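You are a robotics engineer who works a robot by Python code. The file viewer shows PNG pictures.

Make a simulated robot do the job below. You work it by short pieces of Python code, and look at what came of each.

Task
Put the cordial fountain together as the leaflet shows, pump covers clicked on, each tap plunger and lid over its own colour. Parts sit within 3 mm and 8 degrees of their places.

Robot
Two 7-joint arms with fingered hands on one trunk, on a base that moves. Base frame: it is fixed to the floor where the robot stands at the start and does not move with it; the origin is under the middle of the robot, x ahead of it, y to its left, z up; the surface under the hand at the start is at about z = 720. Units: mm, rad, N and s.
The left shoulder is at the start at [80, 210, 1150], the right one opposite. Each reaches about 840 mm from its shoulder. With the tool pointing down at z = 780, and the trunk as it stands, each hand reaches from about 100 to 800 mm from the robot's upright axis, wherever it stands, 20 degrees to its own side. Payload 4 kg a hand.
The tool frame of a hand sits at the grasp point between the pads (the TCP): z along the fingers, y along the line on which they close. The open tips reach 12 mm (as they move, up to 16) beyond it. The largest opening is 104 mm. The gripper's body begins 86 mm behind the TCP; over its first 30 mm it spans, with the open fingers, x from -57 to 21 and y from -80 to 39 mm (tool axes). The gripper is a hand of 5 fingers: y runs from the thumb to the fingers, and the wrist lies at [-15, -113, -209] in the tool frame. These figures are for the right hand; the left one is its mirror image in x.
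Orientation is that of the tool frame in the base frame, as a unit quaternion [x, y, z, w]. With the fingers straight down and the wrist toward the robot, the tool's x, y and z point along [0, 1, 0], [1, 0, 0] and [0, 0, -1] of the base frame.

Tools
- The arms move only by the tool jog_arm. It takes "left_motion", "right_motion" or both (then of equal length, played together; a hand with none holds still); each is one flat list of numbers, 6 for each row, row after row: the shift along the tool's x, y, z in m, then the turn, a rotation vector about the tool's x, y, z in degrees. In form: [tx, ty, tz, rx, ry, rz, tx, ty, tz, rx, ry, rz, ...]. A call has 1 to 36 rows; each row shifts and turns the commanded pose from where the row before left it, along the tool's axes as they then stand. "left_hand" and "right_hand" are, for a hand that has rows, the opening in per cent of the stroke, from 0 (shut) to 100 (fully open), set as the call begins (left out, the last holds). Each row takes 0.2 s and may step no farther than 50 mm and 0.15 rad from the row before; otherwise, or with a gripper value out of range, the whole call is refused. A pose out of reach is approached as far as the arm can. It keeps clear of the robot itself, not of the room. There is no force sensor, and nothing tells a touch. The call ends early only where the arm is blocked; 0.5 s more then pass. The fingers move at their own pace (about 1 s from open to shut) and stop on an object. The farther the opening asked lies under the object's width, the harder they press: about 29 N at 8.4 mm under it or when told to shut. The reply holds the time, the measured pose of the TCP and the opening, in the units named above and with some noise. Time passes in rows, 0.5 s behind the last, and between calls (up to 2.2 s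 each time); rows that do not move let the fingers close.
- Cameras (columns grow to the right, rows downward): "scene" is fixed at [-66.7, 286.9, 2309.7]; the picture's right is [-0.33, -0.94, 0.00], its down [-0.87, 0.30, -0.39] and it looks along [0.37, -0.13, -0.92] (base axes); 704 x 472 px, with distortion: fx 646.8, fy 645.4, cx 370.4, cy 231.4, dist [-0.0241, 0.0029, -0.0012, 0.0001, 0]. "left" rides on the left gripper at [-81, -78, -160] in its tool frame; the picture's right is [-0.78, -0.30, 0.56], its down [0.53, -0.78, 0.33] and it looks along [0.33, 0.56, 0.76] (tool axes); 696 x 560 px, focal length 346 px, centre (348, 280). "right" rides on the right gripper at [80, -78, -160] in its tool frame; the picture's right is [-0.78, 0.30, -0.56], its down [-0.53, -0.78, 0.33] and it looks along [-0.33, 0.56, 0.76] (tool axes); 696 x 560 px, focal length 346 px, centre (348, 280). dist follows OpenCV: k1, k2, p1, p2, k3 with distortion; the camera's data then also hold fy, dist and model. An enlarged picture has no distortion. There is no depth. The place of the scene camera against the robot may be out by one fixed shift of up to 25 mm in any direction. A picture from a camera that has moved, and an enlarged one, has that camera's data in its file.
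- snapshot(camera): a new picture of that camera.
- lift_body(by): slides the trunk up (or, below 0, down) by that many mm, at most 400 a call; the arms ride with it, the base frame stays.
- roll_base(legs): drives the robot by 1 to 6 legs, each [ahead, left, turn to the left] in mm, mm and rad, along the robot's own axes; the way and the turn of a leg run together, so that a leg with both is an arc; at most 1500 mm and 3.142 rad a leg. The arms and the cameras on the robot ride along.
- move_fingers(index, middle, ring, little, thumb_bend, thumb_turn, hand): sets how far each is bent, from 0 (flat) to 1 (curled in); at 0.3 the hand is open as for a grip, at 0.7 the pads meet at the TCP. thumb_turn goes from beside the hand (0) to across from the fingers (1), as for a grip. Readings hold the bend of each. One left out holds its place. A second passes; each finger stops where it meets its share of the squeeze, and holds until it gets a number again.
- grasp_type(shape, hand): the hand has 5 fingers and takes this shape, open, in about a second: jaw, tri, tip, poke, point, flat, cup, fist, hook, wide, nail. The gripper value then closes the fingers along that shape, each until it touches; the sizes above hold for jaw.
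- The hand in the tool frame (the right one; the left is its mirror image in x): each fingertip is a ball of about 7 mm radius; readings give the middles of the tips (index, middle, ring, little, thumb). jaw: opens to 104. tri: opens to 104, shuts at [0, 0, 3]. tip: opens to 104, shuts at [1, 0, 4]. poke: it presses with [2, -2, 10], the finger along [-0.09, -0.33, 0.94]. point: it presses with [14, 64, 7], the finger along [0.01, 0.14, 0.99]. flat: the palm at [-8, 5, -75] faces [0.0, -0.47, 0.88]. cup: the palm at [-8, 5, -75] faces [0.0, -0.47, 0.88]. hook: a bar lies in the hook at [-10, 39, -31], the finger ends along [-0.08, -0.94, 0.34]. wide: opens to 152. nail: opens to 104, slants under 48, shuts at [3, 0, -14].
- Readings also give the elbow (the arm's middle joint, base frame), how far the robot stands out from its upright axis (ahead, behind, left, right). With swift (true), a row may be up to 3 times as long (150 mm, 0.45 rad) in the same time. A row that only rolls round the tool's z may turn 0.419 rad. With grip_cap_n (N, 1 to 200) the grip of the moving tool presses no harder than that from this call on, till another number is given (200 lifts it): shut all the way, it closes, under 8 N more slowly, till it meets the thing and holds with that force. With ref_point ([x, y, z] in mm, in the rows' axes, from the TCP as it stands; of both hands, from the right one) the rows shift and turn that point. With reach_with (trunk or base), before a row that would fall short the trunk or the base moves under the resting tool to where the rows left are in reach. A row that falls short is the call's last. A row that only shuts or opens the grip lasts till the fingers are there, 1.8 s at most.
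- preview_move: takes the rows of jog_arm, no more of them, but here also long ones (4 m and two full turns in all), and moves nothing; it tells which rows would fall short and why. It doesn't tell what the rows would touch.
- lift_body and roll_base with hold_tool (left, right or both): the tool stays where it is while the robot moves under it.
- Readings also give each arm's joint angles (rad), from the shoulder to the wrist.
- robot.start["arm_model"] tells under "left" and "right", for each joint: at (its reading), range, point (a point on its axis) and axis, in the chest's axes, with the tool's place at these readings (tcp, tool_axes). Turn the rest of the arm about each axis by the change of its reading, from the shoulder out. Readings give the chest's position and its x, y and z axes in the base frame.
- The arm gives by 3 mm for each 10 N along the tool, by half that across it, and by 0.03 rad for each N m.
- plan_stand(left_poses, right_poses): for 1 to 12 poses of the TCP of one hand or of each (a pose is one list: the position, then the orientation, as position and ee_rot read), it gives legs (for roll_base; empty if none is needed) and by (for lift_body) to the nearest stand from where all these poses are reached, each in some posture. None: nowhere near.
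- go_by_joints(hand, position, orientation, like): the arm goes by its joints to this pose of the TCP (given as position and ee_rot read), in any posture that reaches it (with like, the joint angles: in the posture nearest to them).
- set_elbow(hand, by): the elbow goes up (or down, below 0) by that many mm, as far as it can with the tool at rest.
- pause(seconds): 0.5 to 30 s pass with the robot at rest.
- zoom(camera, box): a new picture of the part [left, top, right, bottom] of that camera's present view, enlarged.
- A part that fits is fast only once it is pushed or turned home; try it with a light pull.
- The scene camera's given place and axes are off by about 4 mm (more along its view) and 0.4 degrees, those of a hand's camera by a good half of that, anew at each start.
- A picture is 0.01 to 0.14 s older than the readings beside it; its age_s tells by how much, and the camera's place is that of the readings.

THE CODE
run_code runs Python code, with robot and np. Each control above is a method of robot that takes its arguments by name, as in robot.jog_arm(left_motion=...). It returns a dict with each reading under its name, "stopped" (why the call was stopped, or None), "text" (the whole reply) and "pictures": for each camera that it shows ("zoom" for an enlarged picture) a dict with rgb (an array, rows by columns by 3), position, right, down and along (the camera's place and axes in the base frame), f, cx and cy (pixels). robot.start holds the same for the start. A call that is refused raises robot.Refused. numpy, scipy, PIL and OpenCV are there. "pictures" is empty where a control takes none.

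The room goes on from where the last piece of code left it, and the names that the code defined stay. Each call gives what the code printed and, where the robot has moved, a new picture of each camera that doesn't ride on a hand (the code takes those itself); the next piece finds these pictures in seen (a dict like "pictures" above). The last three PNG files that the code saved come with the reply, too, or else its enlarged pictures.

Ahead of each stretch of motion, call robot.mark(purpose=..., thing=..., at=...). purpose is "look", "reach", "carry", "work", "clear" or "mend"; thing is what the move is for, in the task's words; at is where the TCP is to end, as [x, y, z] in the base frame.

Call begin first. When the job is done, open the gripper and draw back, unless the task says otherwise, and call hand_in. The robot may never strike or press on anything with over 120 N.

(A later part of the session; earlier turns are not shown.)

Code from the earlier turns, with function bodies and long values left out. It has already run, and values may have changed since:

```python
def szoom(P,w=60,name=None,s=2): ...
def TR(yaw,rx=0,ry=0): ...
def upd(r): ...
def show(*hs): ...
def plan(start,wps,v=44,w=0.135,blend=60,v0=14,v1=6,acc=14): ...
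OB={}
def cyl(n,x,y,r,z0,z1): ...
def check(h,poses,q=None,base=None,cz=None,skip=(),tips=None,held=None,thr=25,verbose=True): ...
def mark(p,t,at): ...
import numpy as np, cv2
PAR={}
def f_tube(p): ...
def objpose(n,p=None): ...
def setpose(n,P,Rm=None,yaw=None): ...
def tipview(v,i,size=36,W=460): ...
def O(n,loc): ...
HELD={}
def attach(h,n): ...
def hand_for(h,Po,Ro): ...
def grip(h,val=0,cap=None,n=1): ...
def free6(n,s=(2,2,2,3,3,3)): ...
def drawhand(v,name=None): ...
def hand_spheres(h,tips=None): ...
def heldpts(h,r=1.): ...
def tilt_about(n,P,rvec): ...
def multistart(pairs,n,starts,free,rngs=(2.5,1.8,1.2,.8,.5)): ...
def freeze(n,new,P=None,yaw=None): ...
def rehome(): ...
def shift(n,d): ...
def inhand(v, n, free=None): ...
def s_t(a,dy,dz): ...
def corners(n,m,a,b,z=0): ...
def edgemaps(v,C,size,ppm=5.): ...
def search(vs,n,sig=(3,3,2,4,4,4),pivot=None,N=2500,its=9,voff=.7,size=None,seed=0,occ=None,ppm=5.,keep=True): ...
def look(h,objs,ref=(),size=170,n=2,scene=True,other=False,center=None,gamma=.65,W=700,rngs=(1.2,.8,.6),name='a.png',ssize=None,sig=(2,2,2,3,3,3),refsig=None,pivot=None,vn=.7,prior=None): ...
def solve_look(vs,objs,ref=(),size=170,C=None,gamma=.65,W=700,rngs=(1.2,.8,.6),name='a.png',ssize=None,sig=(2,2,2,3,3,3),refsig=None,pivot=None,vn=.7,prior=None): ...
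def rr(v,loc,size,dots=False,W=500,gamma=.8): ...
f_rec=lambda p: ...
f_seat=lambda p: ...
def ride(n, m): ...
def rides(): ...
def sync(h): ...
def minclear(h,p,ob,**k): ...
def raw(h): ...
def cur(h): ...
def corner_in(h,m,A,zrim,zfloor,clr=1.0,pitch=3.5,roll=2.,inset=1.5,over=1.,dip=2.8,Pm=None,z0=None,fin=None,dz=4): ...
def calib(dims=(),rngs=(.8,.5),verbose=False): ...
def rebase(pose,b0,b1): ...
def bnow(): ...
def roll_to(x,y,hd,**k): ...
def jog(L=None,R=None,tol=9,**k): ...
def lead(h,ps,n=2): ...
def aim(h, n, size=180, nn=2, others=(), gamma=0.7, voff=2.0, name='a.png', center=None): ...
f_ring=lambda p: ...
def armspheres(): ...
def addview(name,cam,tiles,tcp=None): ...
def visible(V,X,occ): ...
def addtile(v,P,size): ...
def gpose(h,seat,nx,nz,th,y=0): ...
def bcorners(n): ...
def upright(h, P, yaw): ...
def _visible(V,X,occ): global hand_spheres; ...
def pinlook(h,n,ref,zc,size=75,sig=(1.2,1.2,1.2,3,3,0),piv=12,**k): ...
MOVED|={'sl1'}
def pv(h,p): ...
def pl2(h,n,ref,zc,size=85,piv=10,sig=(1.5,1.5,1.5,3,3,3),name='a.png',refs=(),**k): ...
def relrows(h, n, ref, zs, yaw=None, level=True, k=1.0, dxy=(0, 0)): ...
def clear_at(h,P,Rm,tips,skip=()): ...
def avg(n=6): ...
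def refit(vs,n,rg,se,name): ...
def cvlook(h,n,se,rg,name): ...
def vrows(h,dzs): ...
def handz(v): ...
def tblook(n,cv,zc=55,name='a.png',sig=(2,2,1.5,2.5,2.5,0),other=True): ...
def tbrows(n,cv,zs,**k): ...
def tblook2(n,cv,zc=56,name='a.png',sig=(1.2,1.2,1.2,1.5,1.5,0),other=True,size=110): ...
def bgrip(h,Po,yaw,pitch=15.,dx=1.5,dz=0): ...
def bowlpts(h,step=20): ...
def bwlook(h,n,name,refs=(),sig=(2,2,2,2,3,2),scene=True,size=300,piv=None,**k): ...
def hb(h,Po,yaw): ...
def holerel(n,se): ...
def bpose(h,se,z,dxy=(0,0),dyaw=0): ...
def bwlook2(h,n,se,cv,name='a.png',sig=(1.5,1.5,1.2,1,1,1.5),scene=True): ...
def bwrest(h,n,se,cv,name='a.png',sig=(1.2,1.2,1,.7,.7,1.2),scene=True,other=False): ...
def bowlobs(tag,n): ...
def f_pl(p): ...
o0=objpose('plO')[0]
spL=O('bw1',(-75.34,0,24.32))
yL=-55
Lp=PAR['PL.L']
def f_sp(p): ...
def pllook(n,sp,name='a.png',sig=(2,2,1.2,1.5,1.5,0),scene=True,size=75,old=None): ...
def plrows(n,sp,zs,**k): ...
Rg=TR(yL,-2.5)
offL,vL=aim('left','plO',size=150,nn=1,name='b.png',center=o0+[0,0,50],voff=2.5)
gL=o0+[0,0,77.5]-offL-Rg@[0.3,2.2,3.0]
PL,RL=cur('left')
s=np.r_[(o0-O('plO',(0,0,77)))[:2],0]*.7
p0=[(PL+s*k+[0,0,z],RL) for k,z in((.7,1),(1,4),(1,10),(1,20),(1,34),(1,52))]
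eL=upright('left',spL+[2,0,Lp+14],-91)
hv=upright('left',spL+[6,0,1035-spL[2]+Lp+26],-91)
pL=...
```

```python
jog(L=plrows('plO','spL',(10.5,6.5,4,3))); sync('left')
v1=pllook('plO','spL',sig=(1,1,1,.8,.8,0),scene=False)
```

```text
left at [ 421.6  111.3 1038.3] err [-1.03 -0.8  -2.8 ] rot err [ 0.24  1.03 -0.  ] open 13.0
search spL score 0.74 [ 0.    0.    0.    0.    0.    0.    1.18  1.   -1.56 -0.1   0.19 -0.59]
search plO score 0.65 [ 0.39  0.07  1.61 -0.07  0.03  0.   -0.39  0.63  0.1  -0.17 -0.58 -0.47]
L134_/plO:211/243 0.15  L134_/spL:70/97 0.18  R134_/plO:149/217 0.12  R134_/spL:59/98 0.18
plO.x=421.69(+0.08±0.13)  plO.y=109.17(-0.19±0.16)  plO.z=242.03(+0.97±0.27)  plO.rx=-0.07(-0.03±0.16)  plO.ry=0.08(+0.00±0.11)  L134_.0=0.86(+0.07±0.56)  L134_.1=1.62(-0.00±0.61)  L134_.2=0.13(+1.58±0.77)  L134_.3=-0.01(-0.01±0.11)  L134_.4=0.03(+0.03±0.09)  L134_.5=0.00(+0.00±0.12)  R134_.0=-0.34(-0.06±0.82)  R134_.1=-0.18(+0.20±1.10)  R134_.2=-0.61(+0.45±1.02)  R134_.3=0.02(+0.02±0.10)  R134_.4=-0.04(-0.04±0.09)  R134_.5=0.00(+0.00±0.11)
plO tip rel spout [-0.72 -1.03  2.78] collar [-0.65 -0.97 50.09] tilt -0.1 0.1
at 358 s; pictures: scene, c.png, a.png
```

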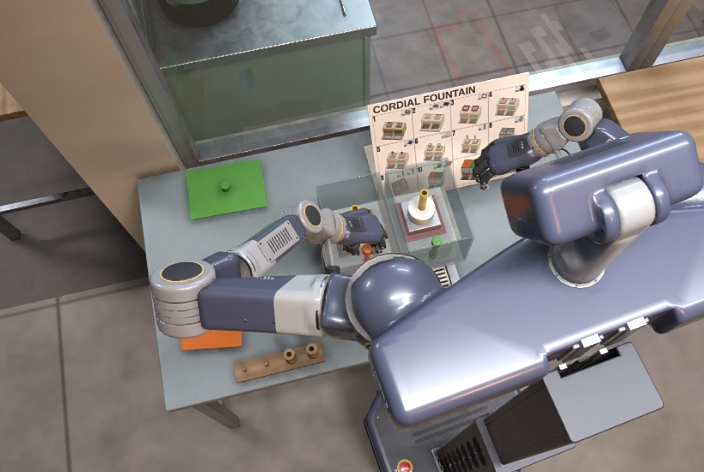

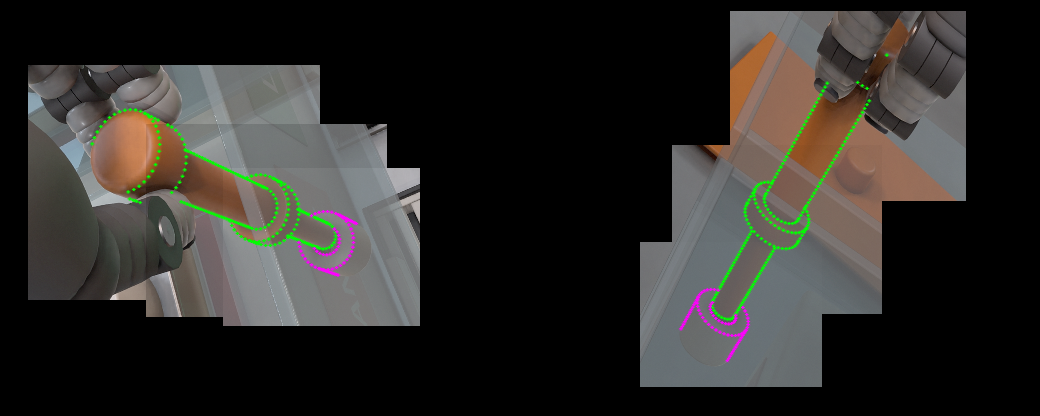

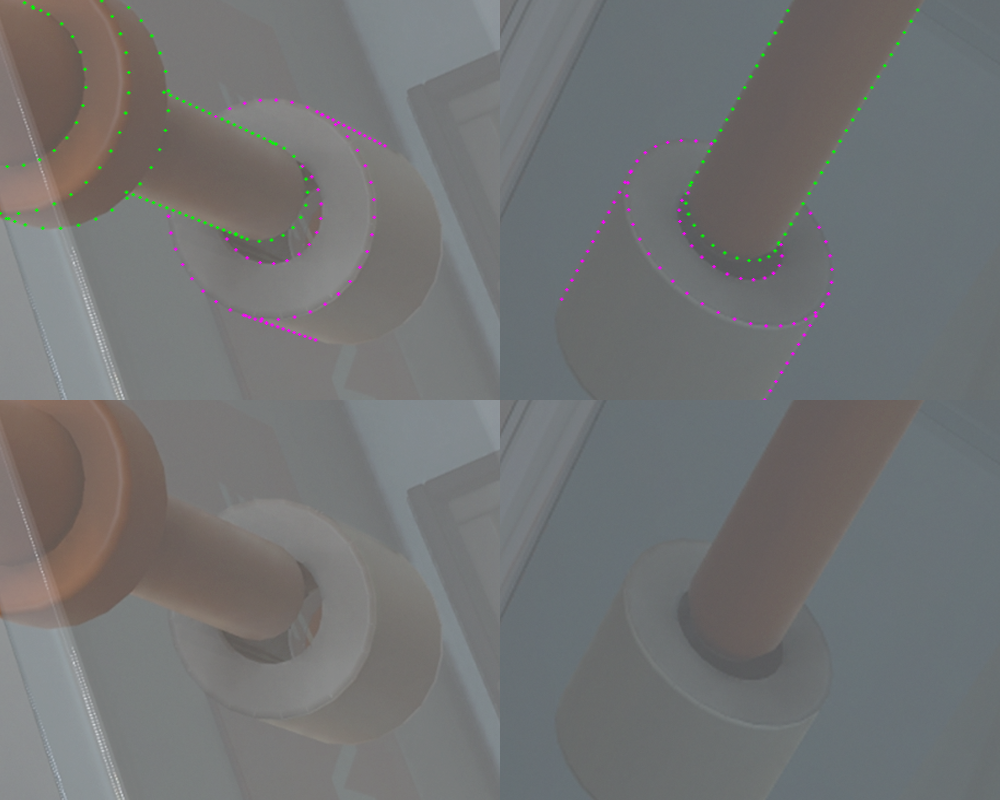

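```python
P,Rm=cur('left'); tip=O('plO',(0,0,-Lp))-objpose('spL')[0]; attach('left','plO')
s=np.r_[-tip[:2],0]
jog(L=[(P+s*k+[0,0,dz],Rm) for k,dz in((.7,-.3),(1,-.9),(1,-1.8),(1,-2.6))]); sync('left')
v1=pllook('plO','spL',sig=(1,1,1,.8,.8,0),scene=False)
```

```text
left at [ 422.   110.3 1037.1] err [-0.32 -2.03  1.4 ] rot err [0. 0. 0.] open 13.0
search spL score 0.77 [ 0.    0.    0.    0.    0.    0.    0.35  0.65 -1.05  0.03  0.96 -1.16]
search plO score 0.66 [-0.06  0.32 -1.03  0.06 -0.06  0.    0.05 -0.25  0.77 -0.09 -0.3  -0.11]
L135_/plO:212/244 0.14  L135_/spL:75/97 0.15  R135_/plO:154/217 0.13  R135_/spL:57/98 0.17
plO.x=422.09(+0.02±0.12)  plO.y=108.72(+0.18±0.16)  plO.z=239.96(+0.16±0.26)  plO.rx=-0.04(-0.01±0.16)  plO.ry=0.04(-0.01±0.11)  L135_.0=0.50(+0.10±0.56)  L135_.1=0.79(+0.40±0.61)  L135_.2=0.69(+0.97±0.75)  L135_.3=0.02(+0.02±0.11)  L135_.4=0.08(+0.08±0.09)  L135_.5=0.00(+0.00±0.12)  R135_.0=-0.36(-0.30±0.82)  R135_.1=0.76(+0.10±1.12)  R135_.2=-1.17(+0.10±1.02)  R135_.3=-0.00(-0.00±0.10)  R135_.4=-0.07(-0.07±0.09)  R135_.5=0.01(+0.01±0.11)
plO tip rel spout [-0.29 -1.45  0.71] collar [-0.26 -1.42 48.03] tilt -0.0 0.0
at 359 s; pictures: scene, c.png, a.png
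```

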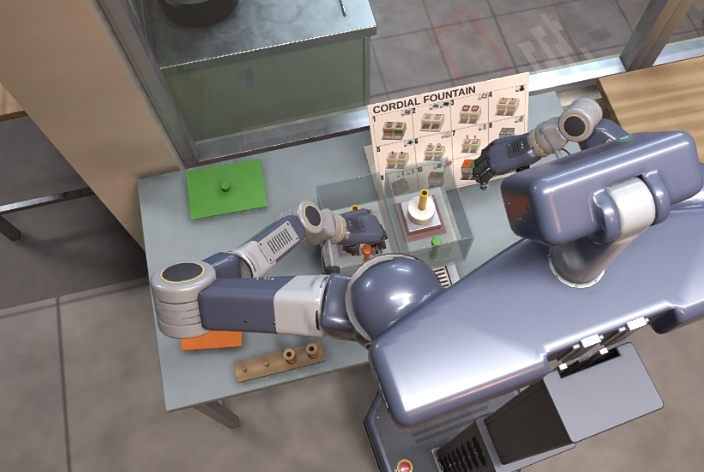

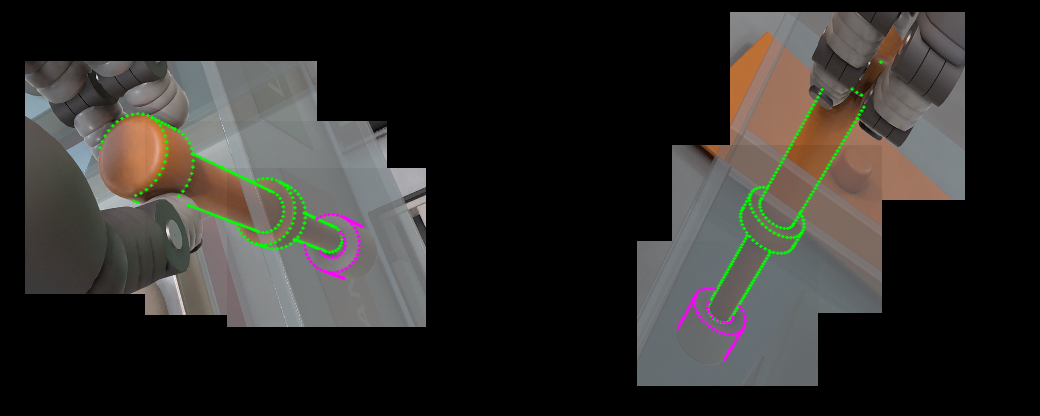

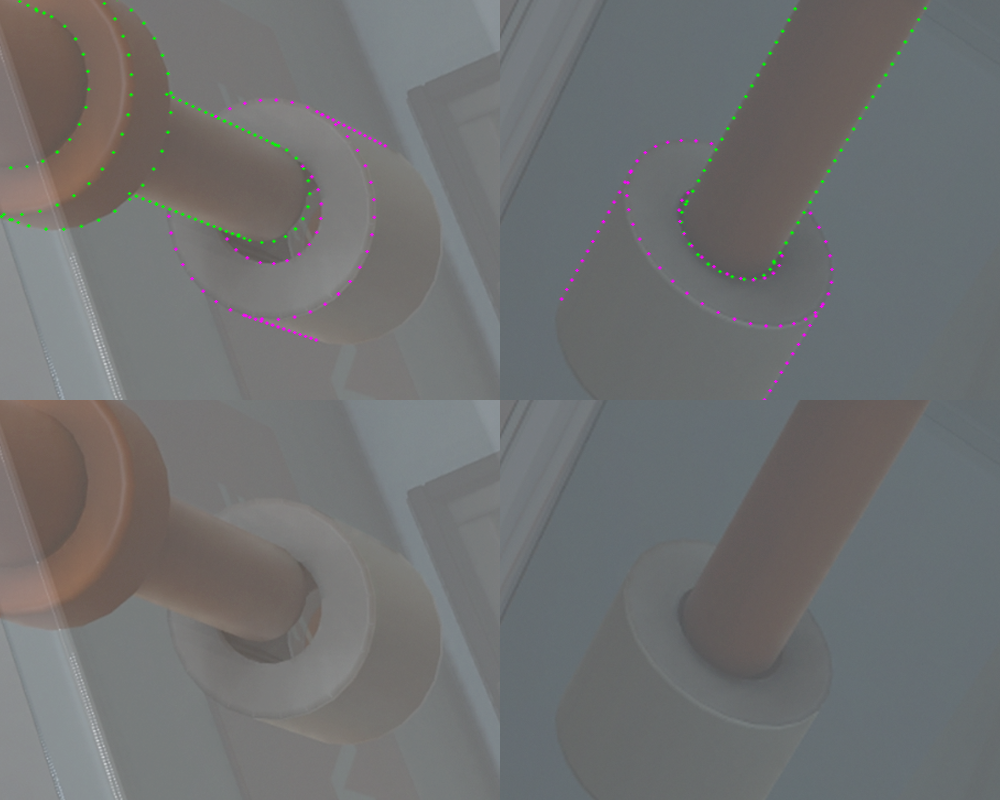

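```python
P,Rm=cur('left'); tip=O('plO',(0,0,-Lp))-objpose('spL')[0]; attach('left','plO')
s=np.r_[-tip[:2],0]
jog(L=[(P+s*k+[0,0,dz],Rm) for k,dz in((.6,0),(1,0),(1,-.3))]); sync('left')
v1=pllook('plO','spL',sig=(1,1,1,.8,.8,0),scene=False)
```

```text
left at [ 423.9  111.4 1036. ] err [ 1.61 -0.35 -0.8 ] rot err [0. 0. 0.] open 12.6
search spL score 0.76 [ 0.    0.    0.    0.    0.    0.    0.02  1.27 -2.15 -0.01  0.63 -0.81]
search plO score 0.65 [-0.72  0.59 -0.12 -0.6   0.15  0.    0.    0.34  0.85  0.27 -0.48 -0.21]
L136_/plO:210/246 0.15  L136_/spL:76/98 0.13  R136_/plO:148/219 0.10  R136_/spL:55/92 0.17
plO.x=422.67(-0.36±0.12)  plO.y=109.68(+0.09±0.16)  plO.z=239.29(+0.54±0.25)  plO.rx=-0.74(-0.08±0.16)  plO.ry=0.21(-0.00±0.11)  L136_.0=-0.16(-0.18±0.56)  L136_.1=1.80(+0.19±0.60)  L136_.2=-0.26(+1.04±0.74)  L136_.3=0.00(+0.00±0.11)  L136_.4=0.06(+0.06±0.09)  L136_.5=-0.00(-0.00±0.12)  R136_.0=-0.13(-0.39±0.83)  R136_.1=0.35(+0.20±1.13)  R136_.2=-0.88(+0.14±1.05)  R136_.3=0.00(+0.00±0.10)  R136_.4=-0.03(-0.03±0.09)  R136_.5=0.02(+0.02±0.11)
plO tip rel spout [ 0.15 -1.06  0.05] collar [ 0.32 -0.46 47.36] tilt -0.7 0.2
at 360 s; pictures: scene, c.png, a.png
```

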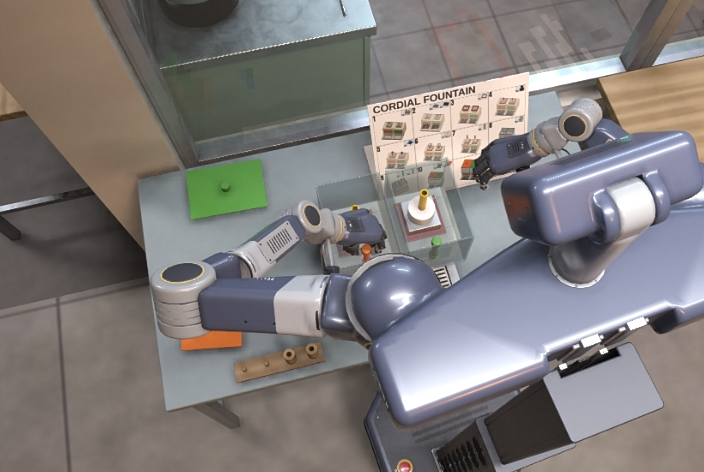

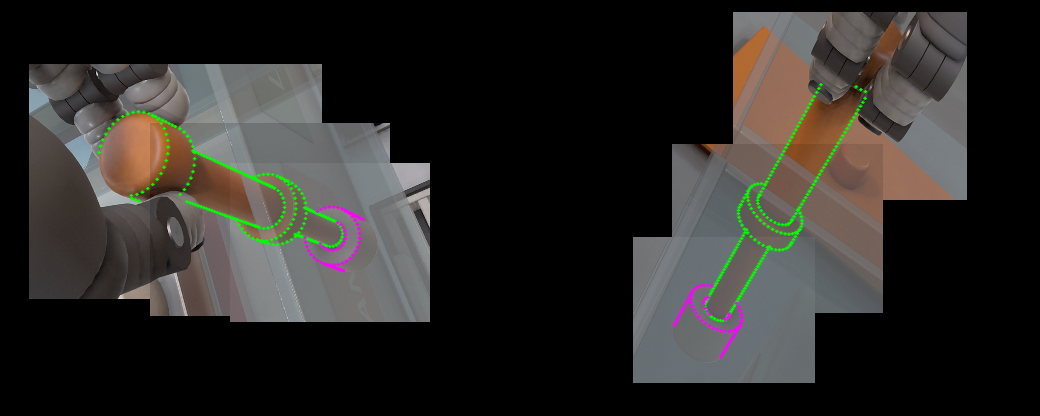

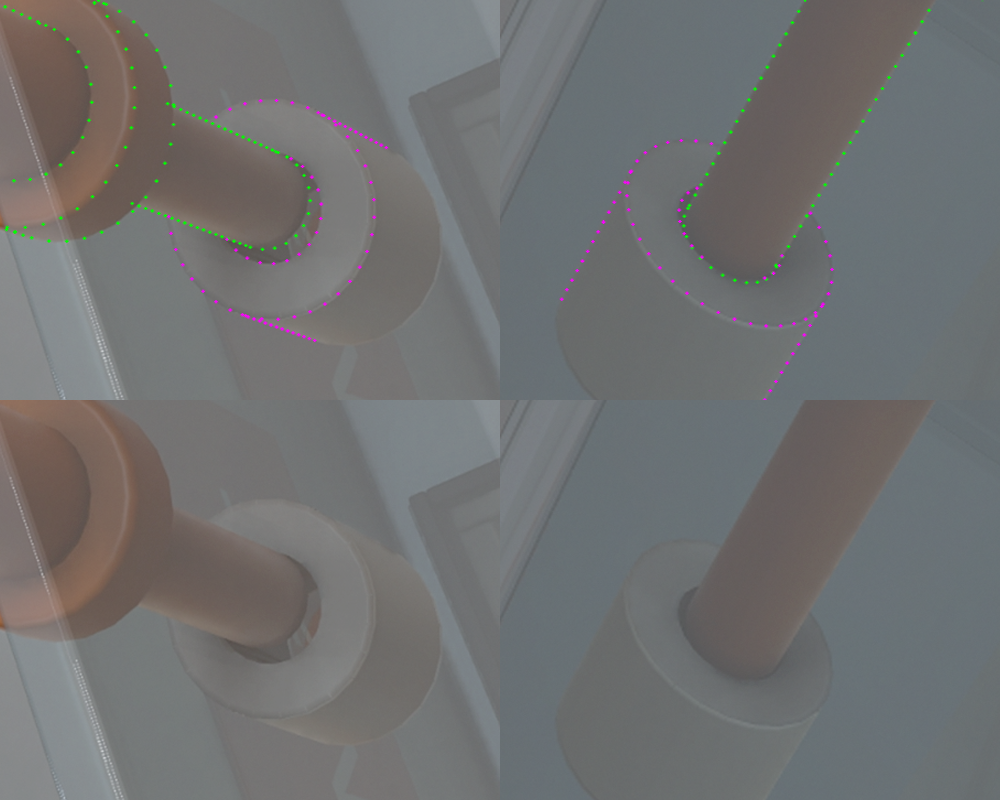

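```python
P,Rm=cur('left'); attach('left','plO'); s=np.array([-.1,.7,0])
jog(L=[(P+s*k+[0,0,dz],Rm) for k,dz in((.8,0),(1,-.8),(1,-2),(1,-3.2),(1,-4.2))]); sync('left')
v1=pllook('plO','spL',sig=(1,1,1.5,.8,.8,0),scene=False)
```

```text
left at [ 422.7  114.  1032.8] err [-1.1  1.9  1. ] rot err [0. 0. 0.] open 12.6
search spL score 0.78 [ 0.    0.    0.    0.    0.    0.    0.58  0.79  0.01  0.    1.44 -1.65]
search plO score 0.66 [ 0.48 -1.   -1.66 -0.1  -0.19  0.   -0.23  0.82  0.31 -0.19 -0.29 -0.08]
L137_/plO:199/242 0.14  L137_/spL:83/97 0.16  R137_/plO:151/206 0.14  R137_/spL:58/98 0.16
plO.x=422.20(+0.01±0.12)  plO.y=110.71(-0.42±0.15)  plO.z=235.15(+0.72±0.26)  plO.rx=-0.85(-0.00±0.16)  plO.ry=0.05(+0.03±0.11)  L137_.0=0.43(+0.08±0.56)  L137_.1=1.46(-0.15±0.60)  L137_.2=1.45(+1.13±0.75)  L137_.3=-0.02(-0.02±0.11)  L137_.4=0.05(+0.05±0.09)  L137_.5=-0.00(-0.00±0.12)  R137_.0=-0.34(-0.15±0.83)  R137_.1=1.08(-0.06±1.13)  R137_.2=-1.46(+0.28±1.07)  R137_.3=0.00(+0.00±0.10)  R137_.4=-0.05(-0.05±0.09)  R137_.5=0.01(+0.01±0.11)
plO tip rel spout [-0.19 -0.13 -4.09] collar [-0.14  0.57 43.22] tilt -0.9 0.1
at 361 s; pictures: scene, c.png, a.png
```

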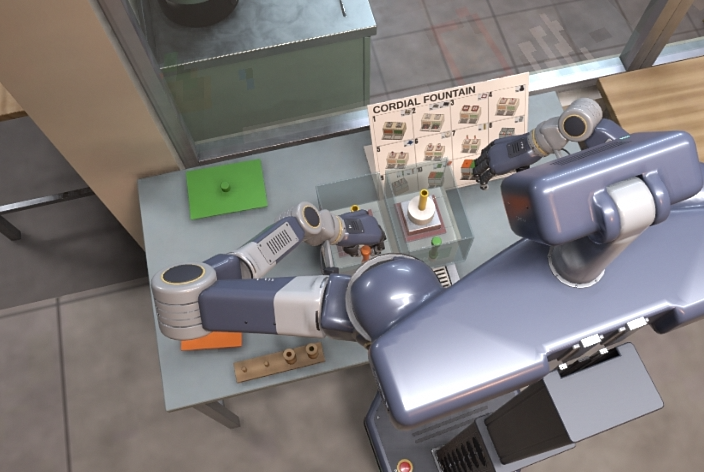

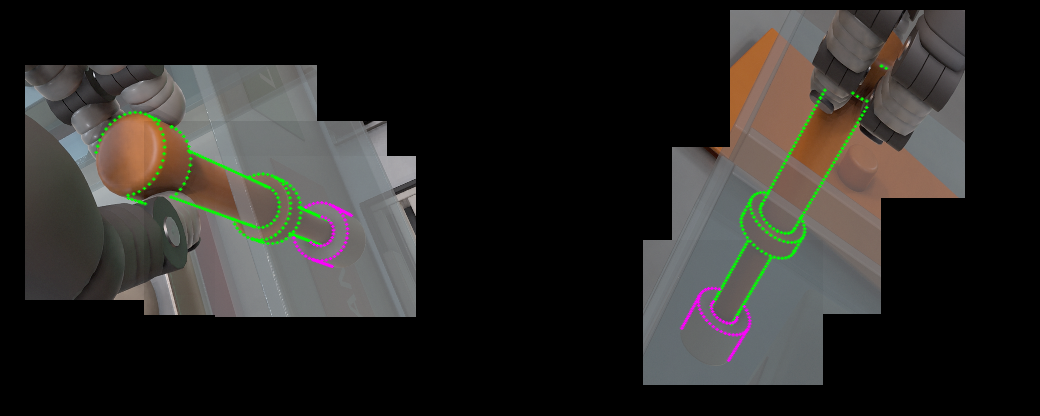

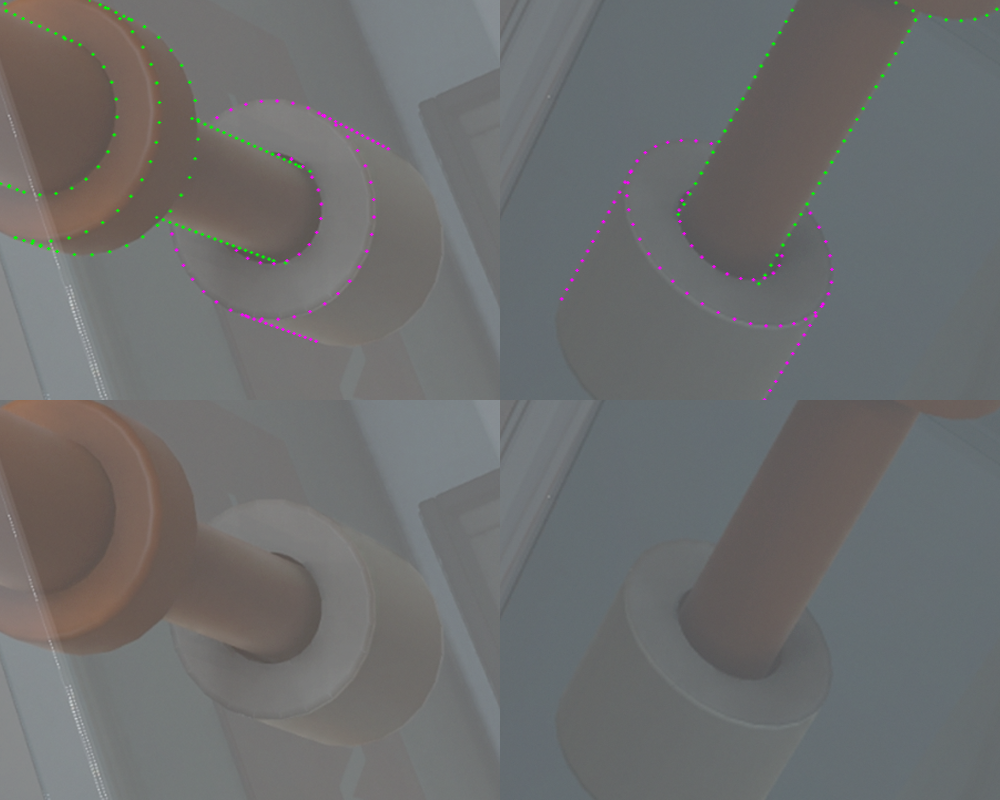

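```python
jog(L=relrows('left','plO','spL',(40,35,29,22,16,12,10),dxy=(.2,.2))); sync('left')
v1=pllook('plO','spL',sig=(1,1,1.5,.8,.8,0),scene=False); print(PAR[v1[1]+'.0'],PAR[v1[1]+'.1'],PAR[v1[1]+'.2'])
```

```text
left at [423.7 113.5 997.3] err [ 0.73  1.04 -2.32] rot err [-0.85  0.05  0.  ] open 12.5
search spL score 0.81 [ 0.    0.    0.    0.    0.    0.    1.28  0.81 -2.6  -0.18  1.32 -1.8 ]
search plO score 0.67 [ 0.07 -0.5   1.24 -0.17  0.06  0.   -0.12  0.78  0.2   0.56 -0.57 -0.62]
L138_/plO:153/206 0.12  L138_/spL:57/65 0.14  R138_/plO:92/180 0.13  R138_/spL:47/92 0.08
plO.x=422.74(-0.67±0.13)  plO.y=110.68(+0.02±0.17)  plO.z=201.86(+1.01±0.27)  plO.rx=-0.38(-0.23±0.21)  plO.ry=-0.12(-0.08±0.17)  L138_.0=0.90(-0.26±0.56)  L138_.1=1.38(-0.22±0.57)  L138_.2=-2.08(+0.32±0.78)  L138_.3=-0.01(-0.01±0.11)  L138_.4=0.02(+0.02±0.10)  L138_.5=-0.00(-0.00±0.12)  R138_.0=-0.05(-0.43±0.85)  R138_.1=1.22(+0.47±1.15)  R138_.2=-2.12(+0.30±1.12)  R138_.3=0.03(+0.03±0.10)  R138_.4=0.00(+0.00±0.10)  R138_.5=0.02(+0.02±0.11)
plO tip rel spout [  0.49   0.22 -37.38] collar [0.39 0.54 9.93] tilt -0.4 -0.1
-0.0450394652777038 1.2220082528032443 -2.1163296903140867
at 363 s; pictures: scene, c.png, a.png
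```

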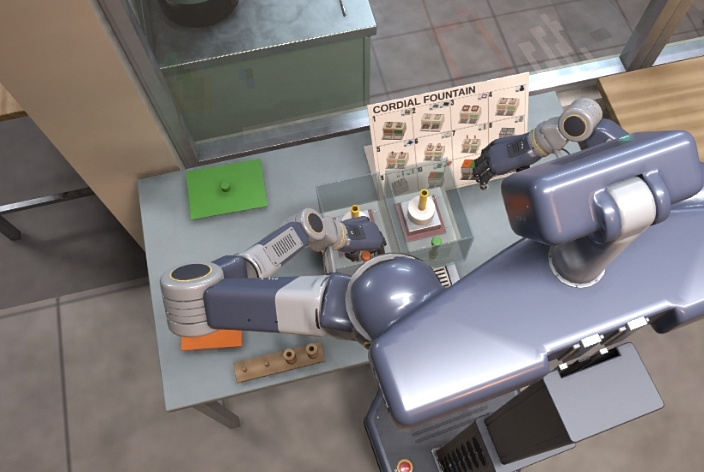

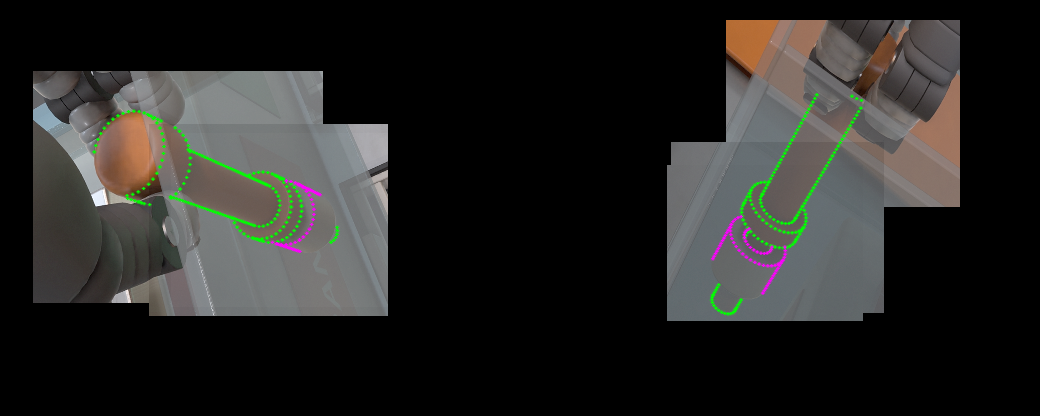

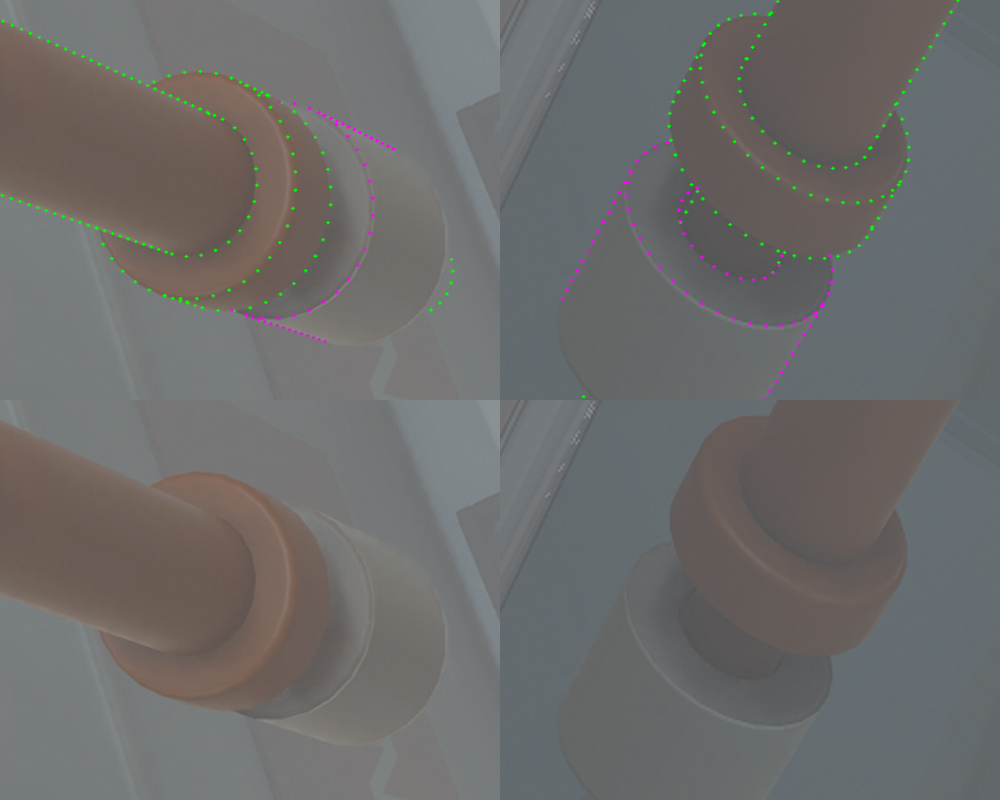

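```python
jog(L=relrows('left','plO','spL',(7,4,2.2,1.3),dxy=(0.2,0),k=.5,level=False)); sync('left')
mark('clear','orange plunger',cur('left')[0]+[0,0,70])
grip('left',32); HELD.pop('left')
setpose('plO',objpose('spL')[0],yaw=0)
v1=pllook('plO','spL',sig=(.6,.6,1,.8,.8,0),scene=False); show('left')
cyl('plOin',422.4,110.1,11,911,996)
z1=szoom(objpose('ldG')[0],w=110,name='b.png')
print(OB['lidG'],OB['lidO'],OB['window'])
```

```text
left at [423.2 111.2 990.7] err [-0.4  -2.03  2.03] rot err [0. 0. 0.] open 12.5
left open 34.6 tips [[-9.2, 22.5, 4.1], [9.1, 23.7, 4.2], [23.9, -7.0, -56.3], [35.0, -8.0, -62.2], [0.1, -24.3, 2.8]] at [423.2 111.2 990.8]
search spL score 0.81 [ 0.    0.    0.    0.    0.    0.    0.18  2.14 -1.47 -0.67  0.59 -0.9 ]
search plO score 0.67 [ 0.18 -0.09 -0.47 -0.09 -0.02  0.   -0.03  0.2   0.33  0.01 -0.06 -0.19]
L139_/plO:175/231 0.13  L139_/spL:61/63 0.11  R139_/plO:109/175 0.15  R139_/spL:41/62 0.13
plO.x=422.48(-0.07±0.12)  plO.y=110.00(+0.07±0.15)  plO.z=191.74(+0.28±0.25)  plO.rx=-0.08(+0.01±0.20)  plO.ry=-0.06(-0.04±0.15)  L139_.0=0.21(+0.06±0.55)  L139_.1=2.27(-0.08±0.56)  L139_.2=-0.88(+0.27±0.74)  L139_.3=-0.01(-0.01±0.11)  L139_.4=0.01(+0.01±0.11)  L139_.5=-0.00(-0.00±0.12)  R139_.0=-0.81(-0.16±0.85)  R139_.1=0.64(+0.11±1.15)  R139_.2=-1.03(+0.06±1.12)  R139_.3=0.00(+0.00±0.10)  R139_.4=-0.02(-0.02±0.10)  R139_.5=0.01(+0.01±0.11)
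plO tip rel spout [  0.19  -0.21 -47.5 ] collar [ 0.13 -0.14 -0.19] tilt -0.1 -0.1
left [423.2 111.2 990.8] ypr [-91.06  -1.96   0.82] open 34.6 tri elbow [299.1, 424.3, 1383.4] q [1.042, 1.292, -2.342, 1.641, 2.1, -0.515, -1.506]
t 365.6 base [88.8, -50.6, 0.007] chest z 1454.6
('b', array([834., 375., 737.]), array([ 73., 103.,  16.]), array([[ 0.99,  0.14,  0.  ],
       [-0.14,  0.99, -0.  ],
       [-0.  ,  0.  ,  1.  ]])) ('b', array([519., 492., 737.]), array([103.,  73.,  16.]), array([[ 0.97,  0.26,  0.  ],
       [-0.26,  0.97, -0.  ],
       [-0.  ,  0.  ,  1.  ]])) ('b', array([ 945.,    0., 1200.]), array([ 10., 700., 500.]), array([[ 1.  ,  0.09,  0.  ],
       [-0.09,  1.  , -0.  ],
       [-0.  ,  0.  ,  1.  ]]))
at 366 s; pictures: scene, c.png, a.png, b.png
```

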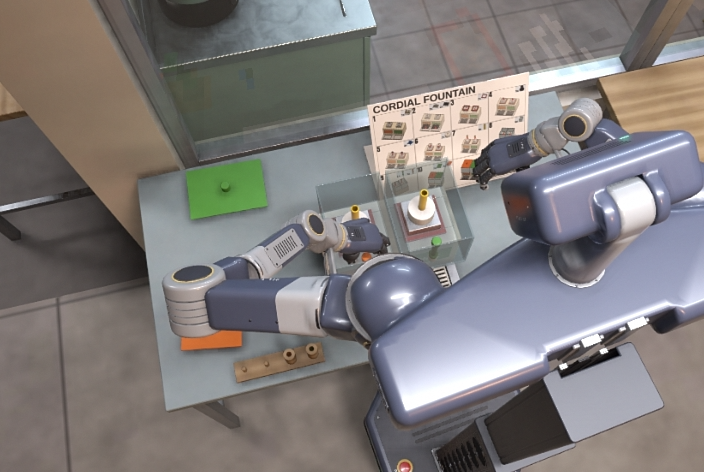

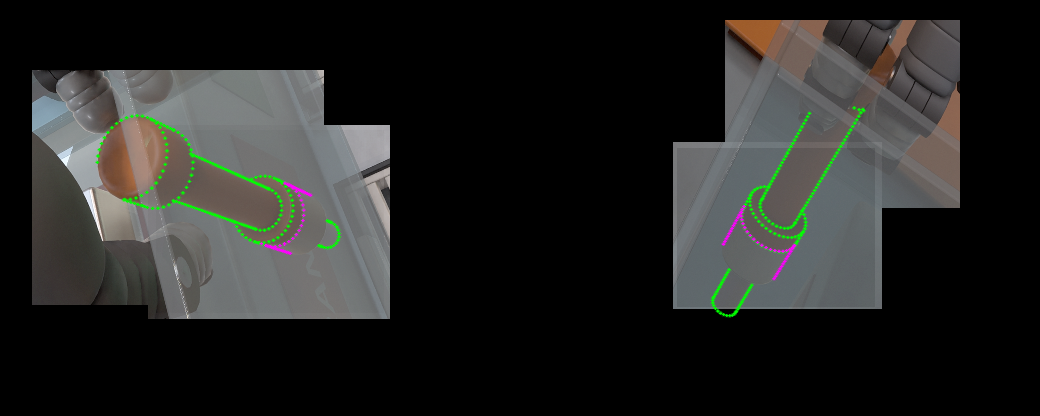

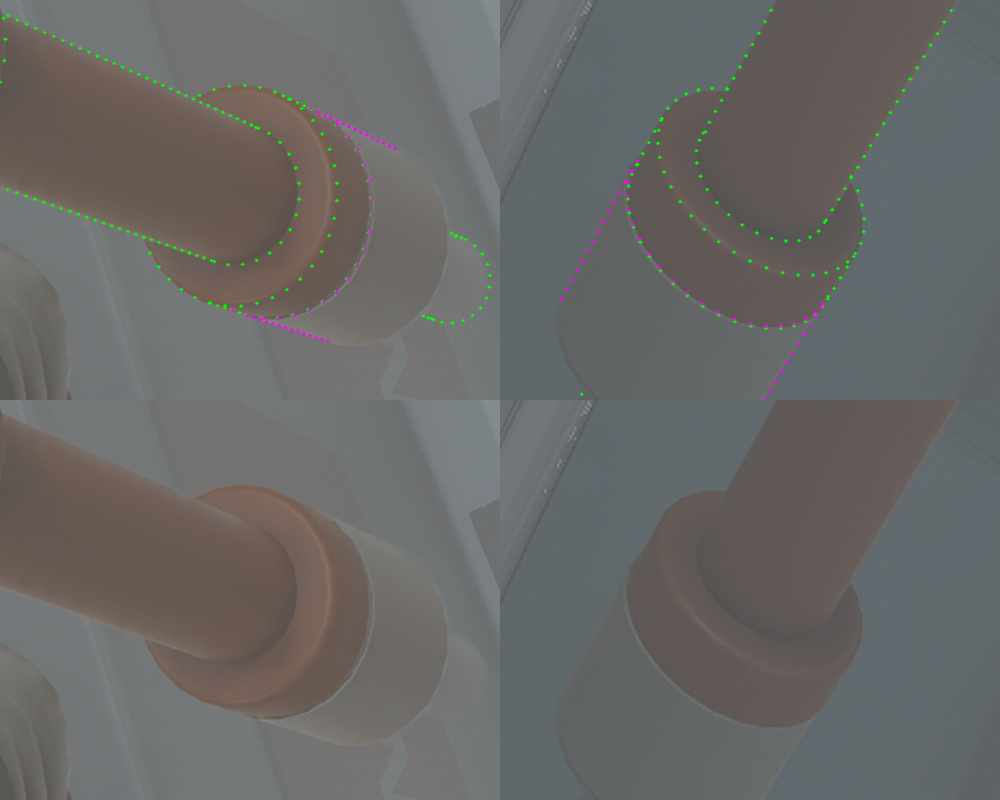

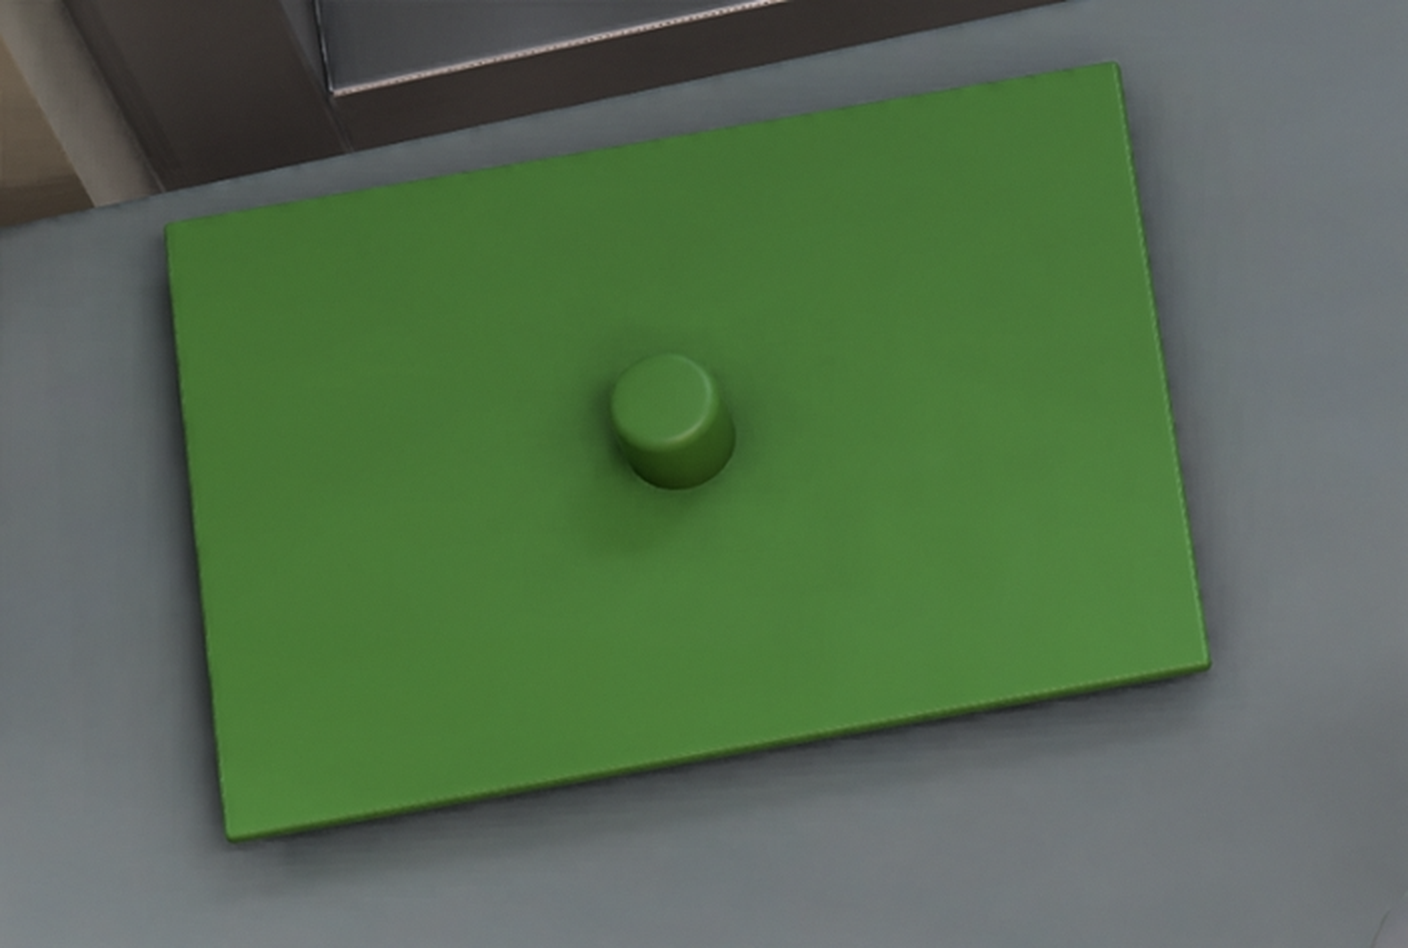

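```python
lO=objpose('ldO')[0]; lG=objpose('ldG')[0]; yO=PAR['ldO.yaw']; yG=PAR['ldG.yaw']
cR=O('bw2',(0,0,148.57)); cL=O('bw1',(0,0,148.57)); print(cR,cL)
NB=(150,80,0.4); dB=np.array([NB[0]-88.8,NB[1]+50.6,0]); dz=-140
PL,RL=cur('left'); yp=-97
p0=plan(cur('left'),[(PL+[2,0,22],RL,8),(PL+[4,0,66],RL)],v=20,v0=7,acc=7,v1=20)
tgt=lO+[0,0,85]-dB-[0,0,dz]
pL=p0+plan(p0[-1],[(PL+[5,10,92],RL,25),((450,290,1085),TR(yp,-2),70),(tgt,TR(yp,-2))],v0=24)
q=check('left',pL,thr=25); print(pv('left',pL),tgt)
q=check('left',plan((lO+[0,0,85],TR(yp,-2)),[(lO+[0,0,25],TR(yp,-2))]),q=q,base=NB,cz=1315,thr=25,skip=('lidO',))
p=plan((lO+[0,0,25],TR(yp,-2)),[(lO+[-5,-30,300],TR(yp,-2),100),((500,300,1085),TR(-90,-2),60),(cL+[0,0,50],TR(-87,-2),20),(cL+[0,0,18],TR(-87,-2))])
for i in range(0,len(p),5): q=check('left',p[i:i+5],q=q,base=NB,cz=1315,thr=40,skip=('lidO',))
for y in(0,15,30):
    print('G',y)
    p=plan((cL+[0,0,18],TR(-87,-2)),[(cL+[0,0,70],TR(-87,-2),20),((650,300,1050),TR(-40),100),(lG+[0,0,165],TR(y))]); q2=check('left',p,q=q,base=NB,cz=1315,thr=40,skip=('lidG',))
    q2=check('left',plan((lG+[0,0,85],TR(y)),[(lG+[0,0,25],TR(y))]),q=q2,base=NB,cz=1235,thr=60,skip=('lidG',))
    p=plan((lG+[0,0,125],TR(y)),[((740,330,1080),TR(y-25),100),((560,130,1115),TR(y-75),80),(cR+[0,0,75],TR(y-87),20),(cR+[0,0,18],TR(y-87))]); check('left',p,q=q2,base=NB,cz=1335,thr=40,skip=('lidG',))
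for cz in(1455,1315,1235): check('right',[cur('right')],base=NB,cz=cz,thr=60)
```

```text
[ 482.78  -54.94 1035.06] [ 497.88  103.09 1034.9 ]
left 16 rows; ik err 0.1 q_end [ 1.16  1.15 -2.14  0.76  2.31 -1.28 -2.33] elbow [ 260.  424. 1341.] near {'hand/bLf': (5.3, 0, 47), 'hand/bLl': (20.1, 0, 47), 'hand/bLr': (19.2, 0, 19), 'hand/plOin': (4.4, 0, 23)}
every row is in reach [455.79 360.5  944.04]
left 4 rows; ik err 0.1 q_end [ 1.    0.98 -2.09  0.4   2.34 -1.33 -2.5 ] elbow [ 349.  514. 1155.] near {'hand/table': (14.0, 3, 51)}
left 5 rows; ik err 0.1 q_end [ 1.29  1.4  -2.12  1.15  2.33 -1.28 -2.12] elbow [ 291.  580. 1272.] near {'hand/table': (27.1, 0, 51)}
left 5 rows; ik err 0.0 q_end [ 1.37  1.77 -1.93  1.73  2.46 -1.12 -1.64] elbow [ 265.  580. 1380.] near {}
left 5 rows; ik err 0.0 q_end [ 0.87  1.97 -1.95  2.03  2.44 -0.55 -0.98] elbow [ 387.  512. 1437.] near {'hand/bLl': (38.9, 4, 51)}
left 4 rows; ik err 0.0 q_end [ 0.58  1.97 -2.12  1.99  2.37 -0.33 -0.81] elbow [ 444.  456. 1440.] near {'hand/tubeL': (28.8, 3, 30), 'hand/bLr': (36.6, 3, 22), 'hand/bLl': (39.1, 3, 50)}
G 0
left 16 rows; ik err 0.1 q_end [ 0.43  1.42 -2.45  0.7   2.   -0.29  0.3 ] elbow [ 493.  428. 1284.] near {'hand/bLb': (37.2, 4, 30), 'hand/bLl': (33.1, 4, 23)}
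left 4 rows; ik err 0.1 q_end [ 0.38  1.2  -2.3   0.44  2.05 -0.3   0.06] elbow [ 485.  410. 1138.] near {'hand/table': (14.0, 3, 30)}
left 21 rows; ik err 0.1 q_end [-0.03  1.9  -2.18  1.73  1.79 -0.3   0.1 ] elbow [ 507.  299. 1443.] near {'hand/tubeR': (26.4, 20, 30), 'hand/bRr': (35.9, 20, 22), 'hand/bRl': (39.4, 20, 51)}
G 15
left 18 rows; ik err 0.1 q_end [ 0.37  1.44 -2.49  0.74  1.53 -0.39  1.04] elbow [ 501.  411. 1291.] near {'hand/bLb': (38.7, 4, 30), 'hand/bLl': (34.3, 4, 23)}
left 4 rows; ik err 0.1 q_end [ 0.31  1.24 -2.44  0.49  1.59 -0.34  0.9 ] elbow [ 497.  392. 1151.] near {'hand/table': (14.0, 3, 30)}
left 21 rows; ik err 0.1 q_end [-0.06  1.92 -2.18  1.82  1.15 -0.4   0.98] elbow [ 505.  290. 1448.] near {'hand/tubeR': (22.9, 20, 30), 'hand/bRr': (35.8, 20, 22)}
G 30
left 20 rows; ik err 0.1 q_end [ 0.35  1.39 -2.33  0.7   1.28 -0.63  1.36] elbow [ 501.  407. 1273.] near {'hand/bLb': (38.6, 4, 30), 'hand/bLl': (34.2, 4, 23)}
left 4 rows; ik err 0.1 q_end [ 0.26  1.2  -2.3   0.45  1.31 -0.55  1.28] elbow [ 498.  379. 1139.] near {'hand/table': (14.0, 3, 30)}
left 21 rows; ik err 0.1 q_end [-0.06  1.83 -2.07  1.87  0.95 -0.7   1.33] elbow [ 515.  291. 1421.] near {'hand/tubeR': (20.4, 20, 30), 'hand/bRr': (37.6, 20, 22)}
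right 1 rows; ik err 0.1 q_end [ 1.77  1.21 -1.94  1.89  1.73 -1.1  -1.28] elbow [ 158. -404. 1353.] near {}
right 1 rows; ik err 0.0 q_end [ 1.71  1.13 -1.35  2.04  1.82 -1.6  -0.96] elbow [ 174. -395. 1182.] near {}
right 1 rows; ik err 0.0 q_end [ 1.6   1.27 -1.07  2.02  2.02 -1.72 -0.79] elbow [ 207. -414. 1136.] near {}
at 366 s; pictures: scene
```

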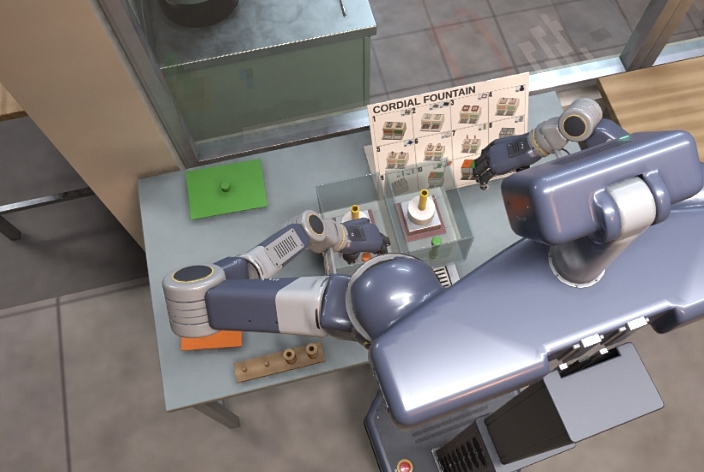

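```python
import inspect
show()
print(len(pL), np.round(pL[-1][0],1), tgt, yp)
for p in pL: print(np.round(p[0],1))
print(list(OB.keys()))
```

```text
left [423.2 111.2 990.8] ypr [-91.06  -1.96   0.82] open 34.6 tri elbow [299.1, 424.3, 1383.4] q [1.042, 1.292, -2.342, 1.641, 2.1, -0.515, -1.506]
right [ 454.4 -201.  1089.9] ypr [74.98 -0.07  0.05] open 45.6 jaw elbow [192.6, -476.7, 1247.6] q [1.391, 0.805, -1.721, 1.899, 1.271, -1.236, -0.834]
t 365.6 base [88.8, -50.6, 0.007] chest z 1454.6
16 [455.8 360.5 944. ] [455.79 360.5  944.04] -97
[423.7 111.2 996.5]
[ 424.7  111.2 1007.9]
[ 425.7  111.2 1024.2]
[ 426.5  111.2 1040.5]
[ 427.2  111.2 1056.8]
[ 428.1  120.3 1076.7]
[ 432.3  153.1 1083.2]
[ 437.5  193.1 1083.7]
[ 442.6  233.2 1083.6]
[ 447.4  271.8 1073.7]
[ 450.9  303.4 1049.4]
[ 452.9  324.8 1015.4]
[454.1 340.2 984.6]
[455.  351.3 962.5]
[455.6 358.  949. ]
[455.8 360.5 944. ]
['table', 'base', 'plate', 'seatL', 'pinL', 'seatR', 'pinR', 'leaflet', 'window', 'lidG', 'lidO', 'trayL', 'trayR', 'gasketL', 'gasketR', 'coverR', 'coverL', 'tubeR', 'tubeL', 'bRf', 'bRb', 'bRl', 'bRr', 'bLf', 'bLb', 'bLl', 'bLr', 'plGin', 'plOin']
at 366 s; pictures: none, as the robot has not moved
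```

```python
mark('reach','orange lid',[517,491,744])
jog(L=pL, lh=38, tol=12)
show()
```

```text
left at [454.7 362.9 942.4] err [-1.09  2.4  -1.64] rot err [0.05 0.11 0.35] open 39.2
left [454.7 362.9 942.4] ypr [-96.88  -1.99  -0.04] open 39.2 tri elbow [257.2, 419.3, 1337.8] q [1.169, 1.129, -2.103, 0.74, 2.264, -1.299, -2.325]
right [ 454.5 -200.8 1090.1] ypr [74.98 -0.07  0.05] open 45.6 jaw elbow [189.0, -476.4, 1250.4] q [1.389, 0.813, -1.731, 1.895, 1.276, -1.222, -0.836]
t 369.3 base [88.8, -50.6, 0.007] chest z 1456.3
at 369 s; pictures: scene
```

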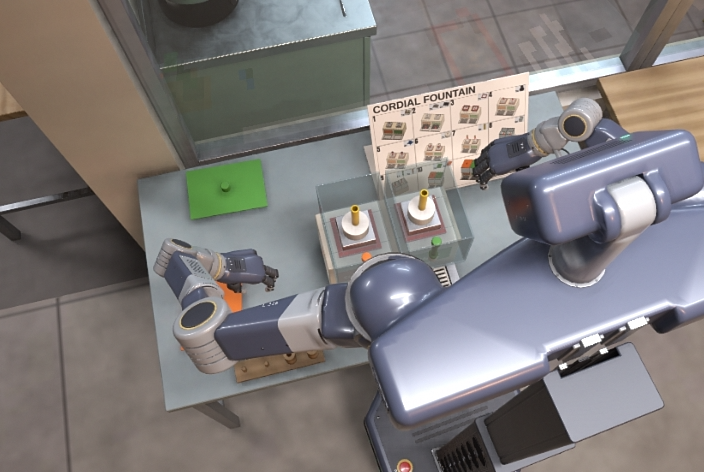

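```python
roll_to(150,80,0.4,hold_tool='right')
show()
upd(robot.lift_body(by=-140,hold_tool='right'))
show()
print(O('ldO',[0,0,0]), objpose('ldO'))
```

```text
base (153.1, 77.8, np.float64(0.34377467707849396))
left [519.7 489.9 944.1] ypr [-96.65  -1.96  -0.12] open 39.2 tri elbow [320.9, 550.0, 1336.1] q [1.173, 1.133, -2.103, 0.747, 2.264, -1.295, -2.321]
right [ 456.4 -201.7 1090.3] ypr [74.94 -0.23  0.03] open 45.6 jaw elbow [143.2, -363.5, 1286.3] q [1.864, 0.96, -1.806, 1.888, 1.539, -1.351, -1.272]
t 372.8 base [152.5, 77.6, 0.006] chest z 1456.1
left [518.  490.4 805.2] ypr [-96.65  -1.96  -0.12] open 39.2 tri elbow [320.8, 548.9, 1197.2] q [1.171, 1.133, -2.105, 0.745, 2.265, -1.297, -2.323]
right [ 455.5 -202.6 1090.7] ypr [74.94 -0.23  0.03] open 45.6 jaw elbow [167.6, -403.1, 1204.7] q [1.742, 1.211, -1.415, 2.046, 1.869, -1.522, -0.995]
t 375.4 base [152.5, 77.4, 0.006] chest z 1317.8
[516.99 491.1  719.04] (array([516.99, 491.1 , 719.04]), array([[ 0.97,  0.26,  0.  ],
       [-0.26,  0.97,  0.  ],
       [ 0.  ,  0.  ,  1.  ]]))
at 375 s; pictures: scene
```

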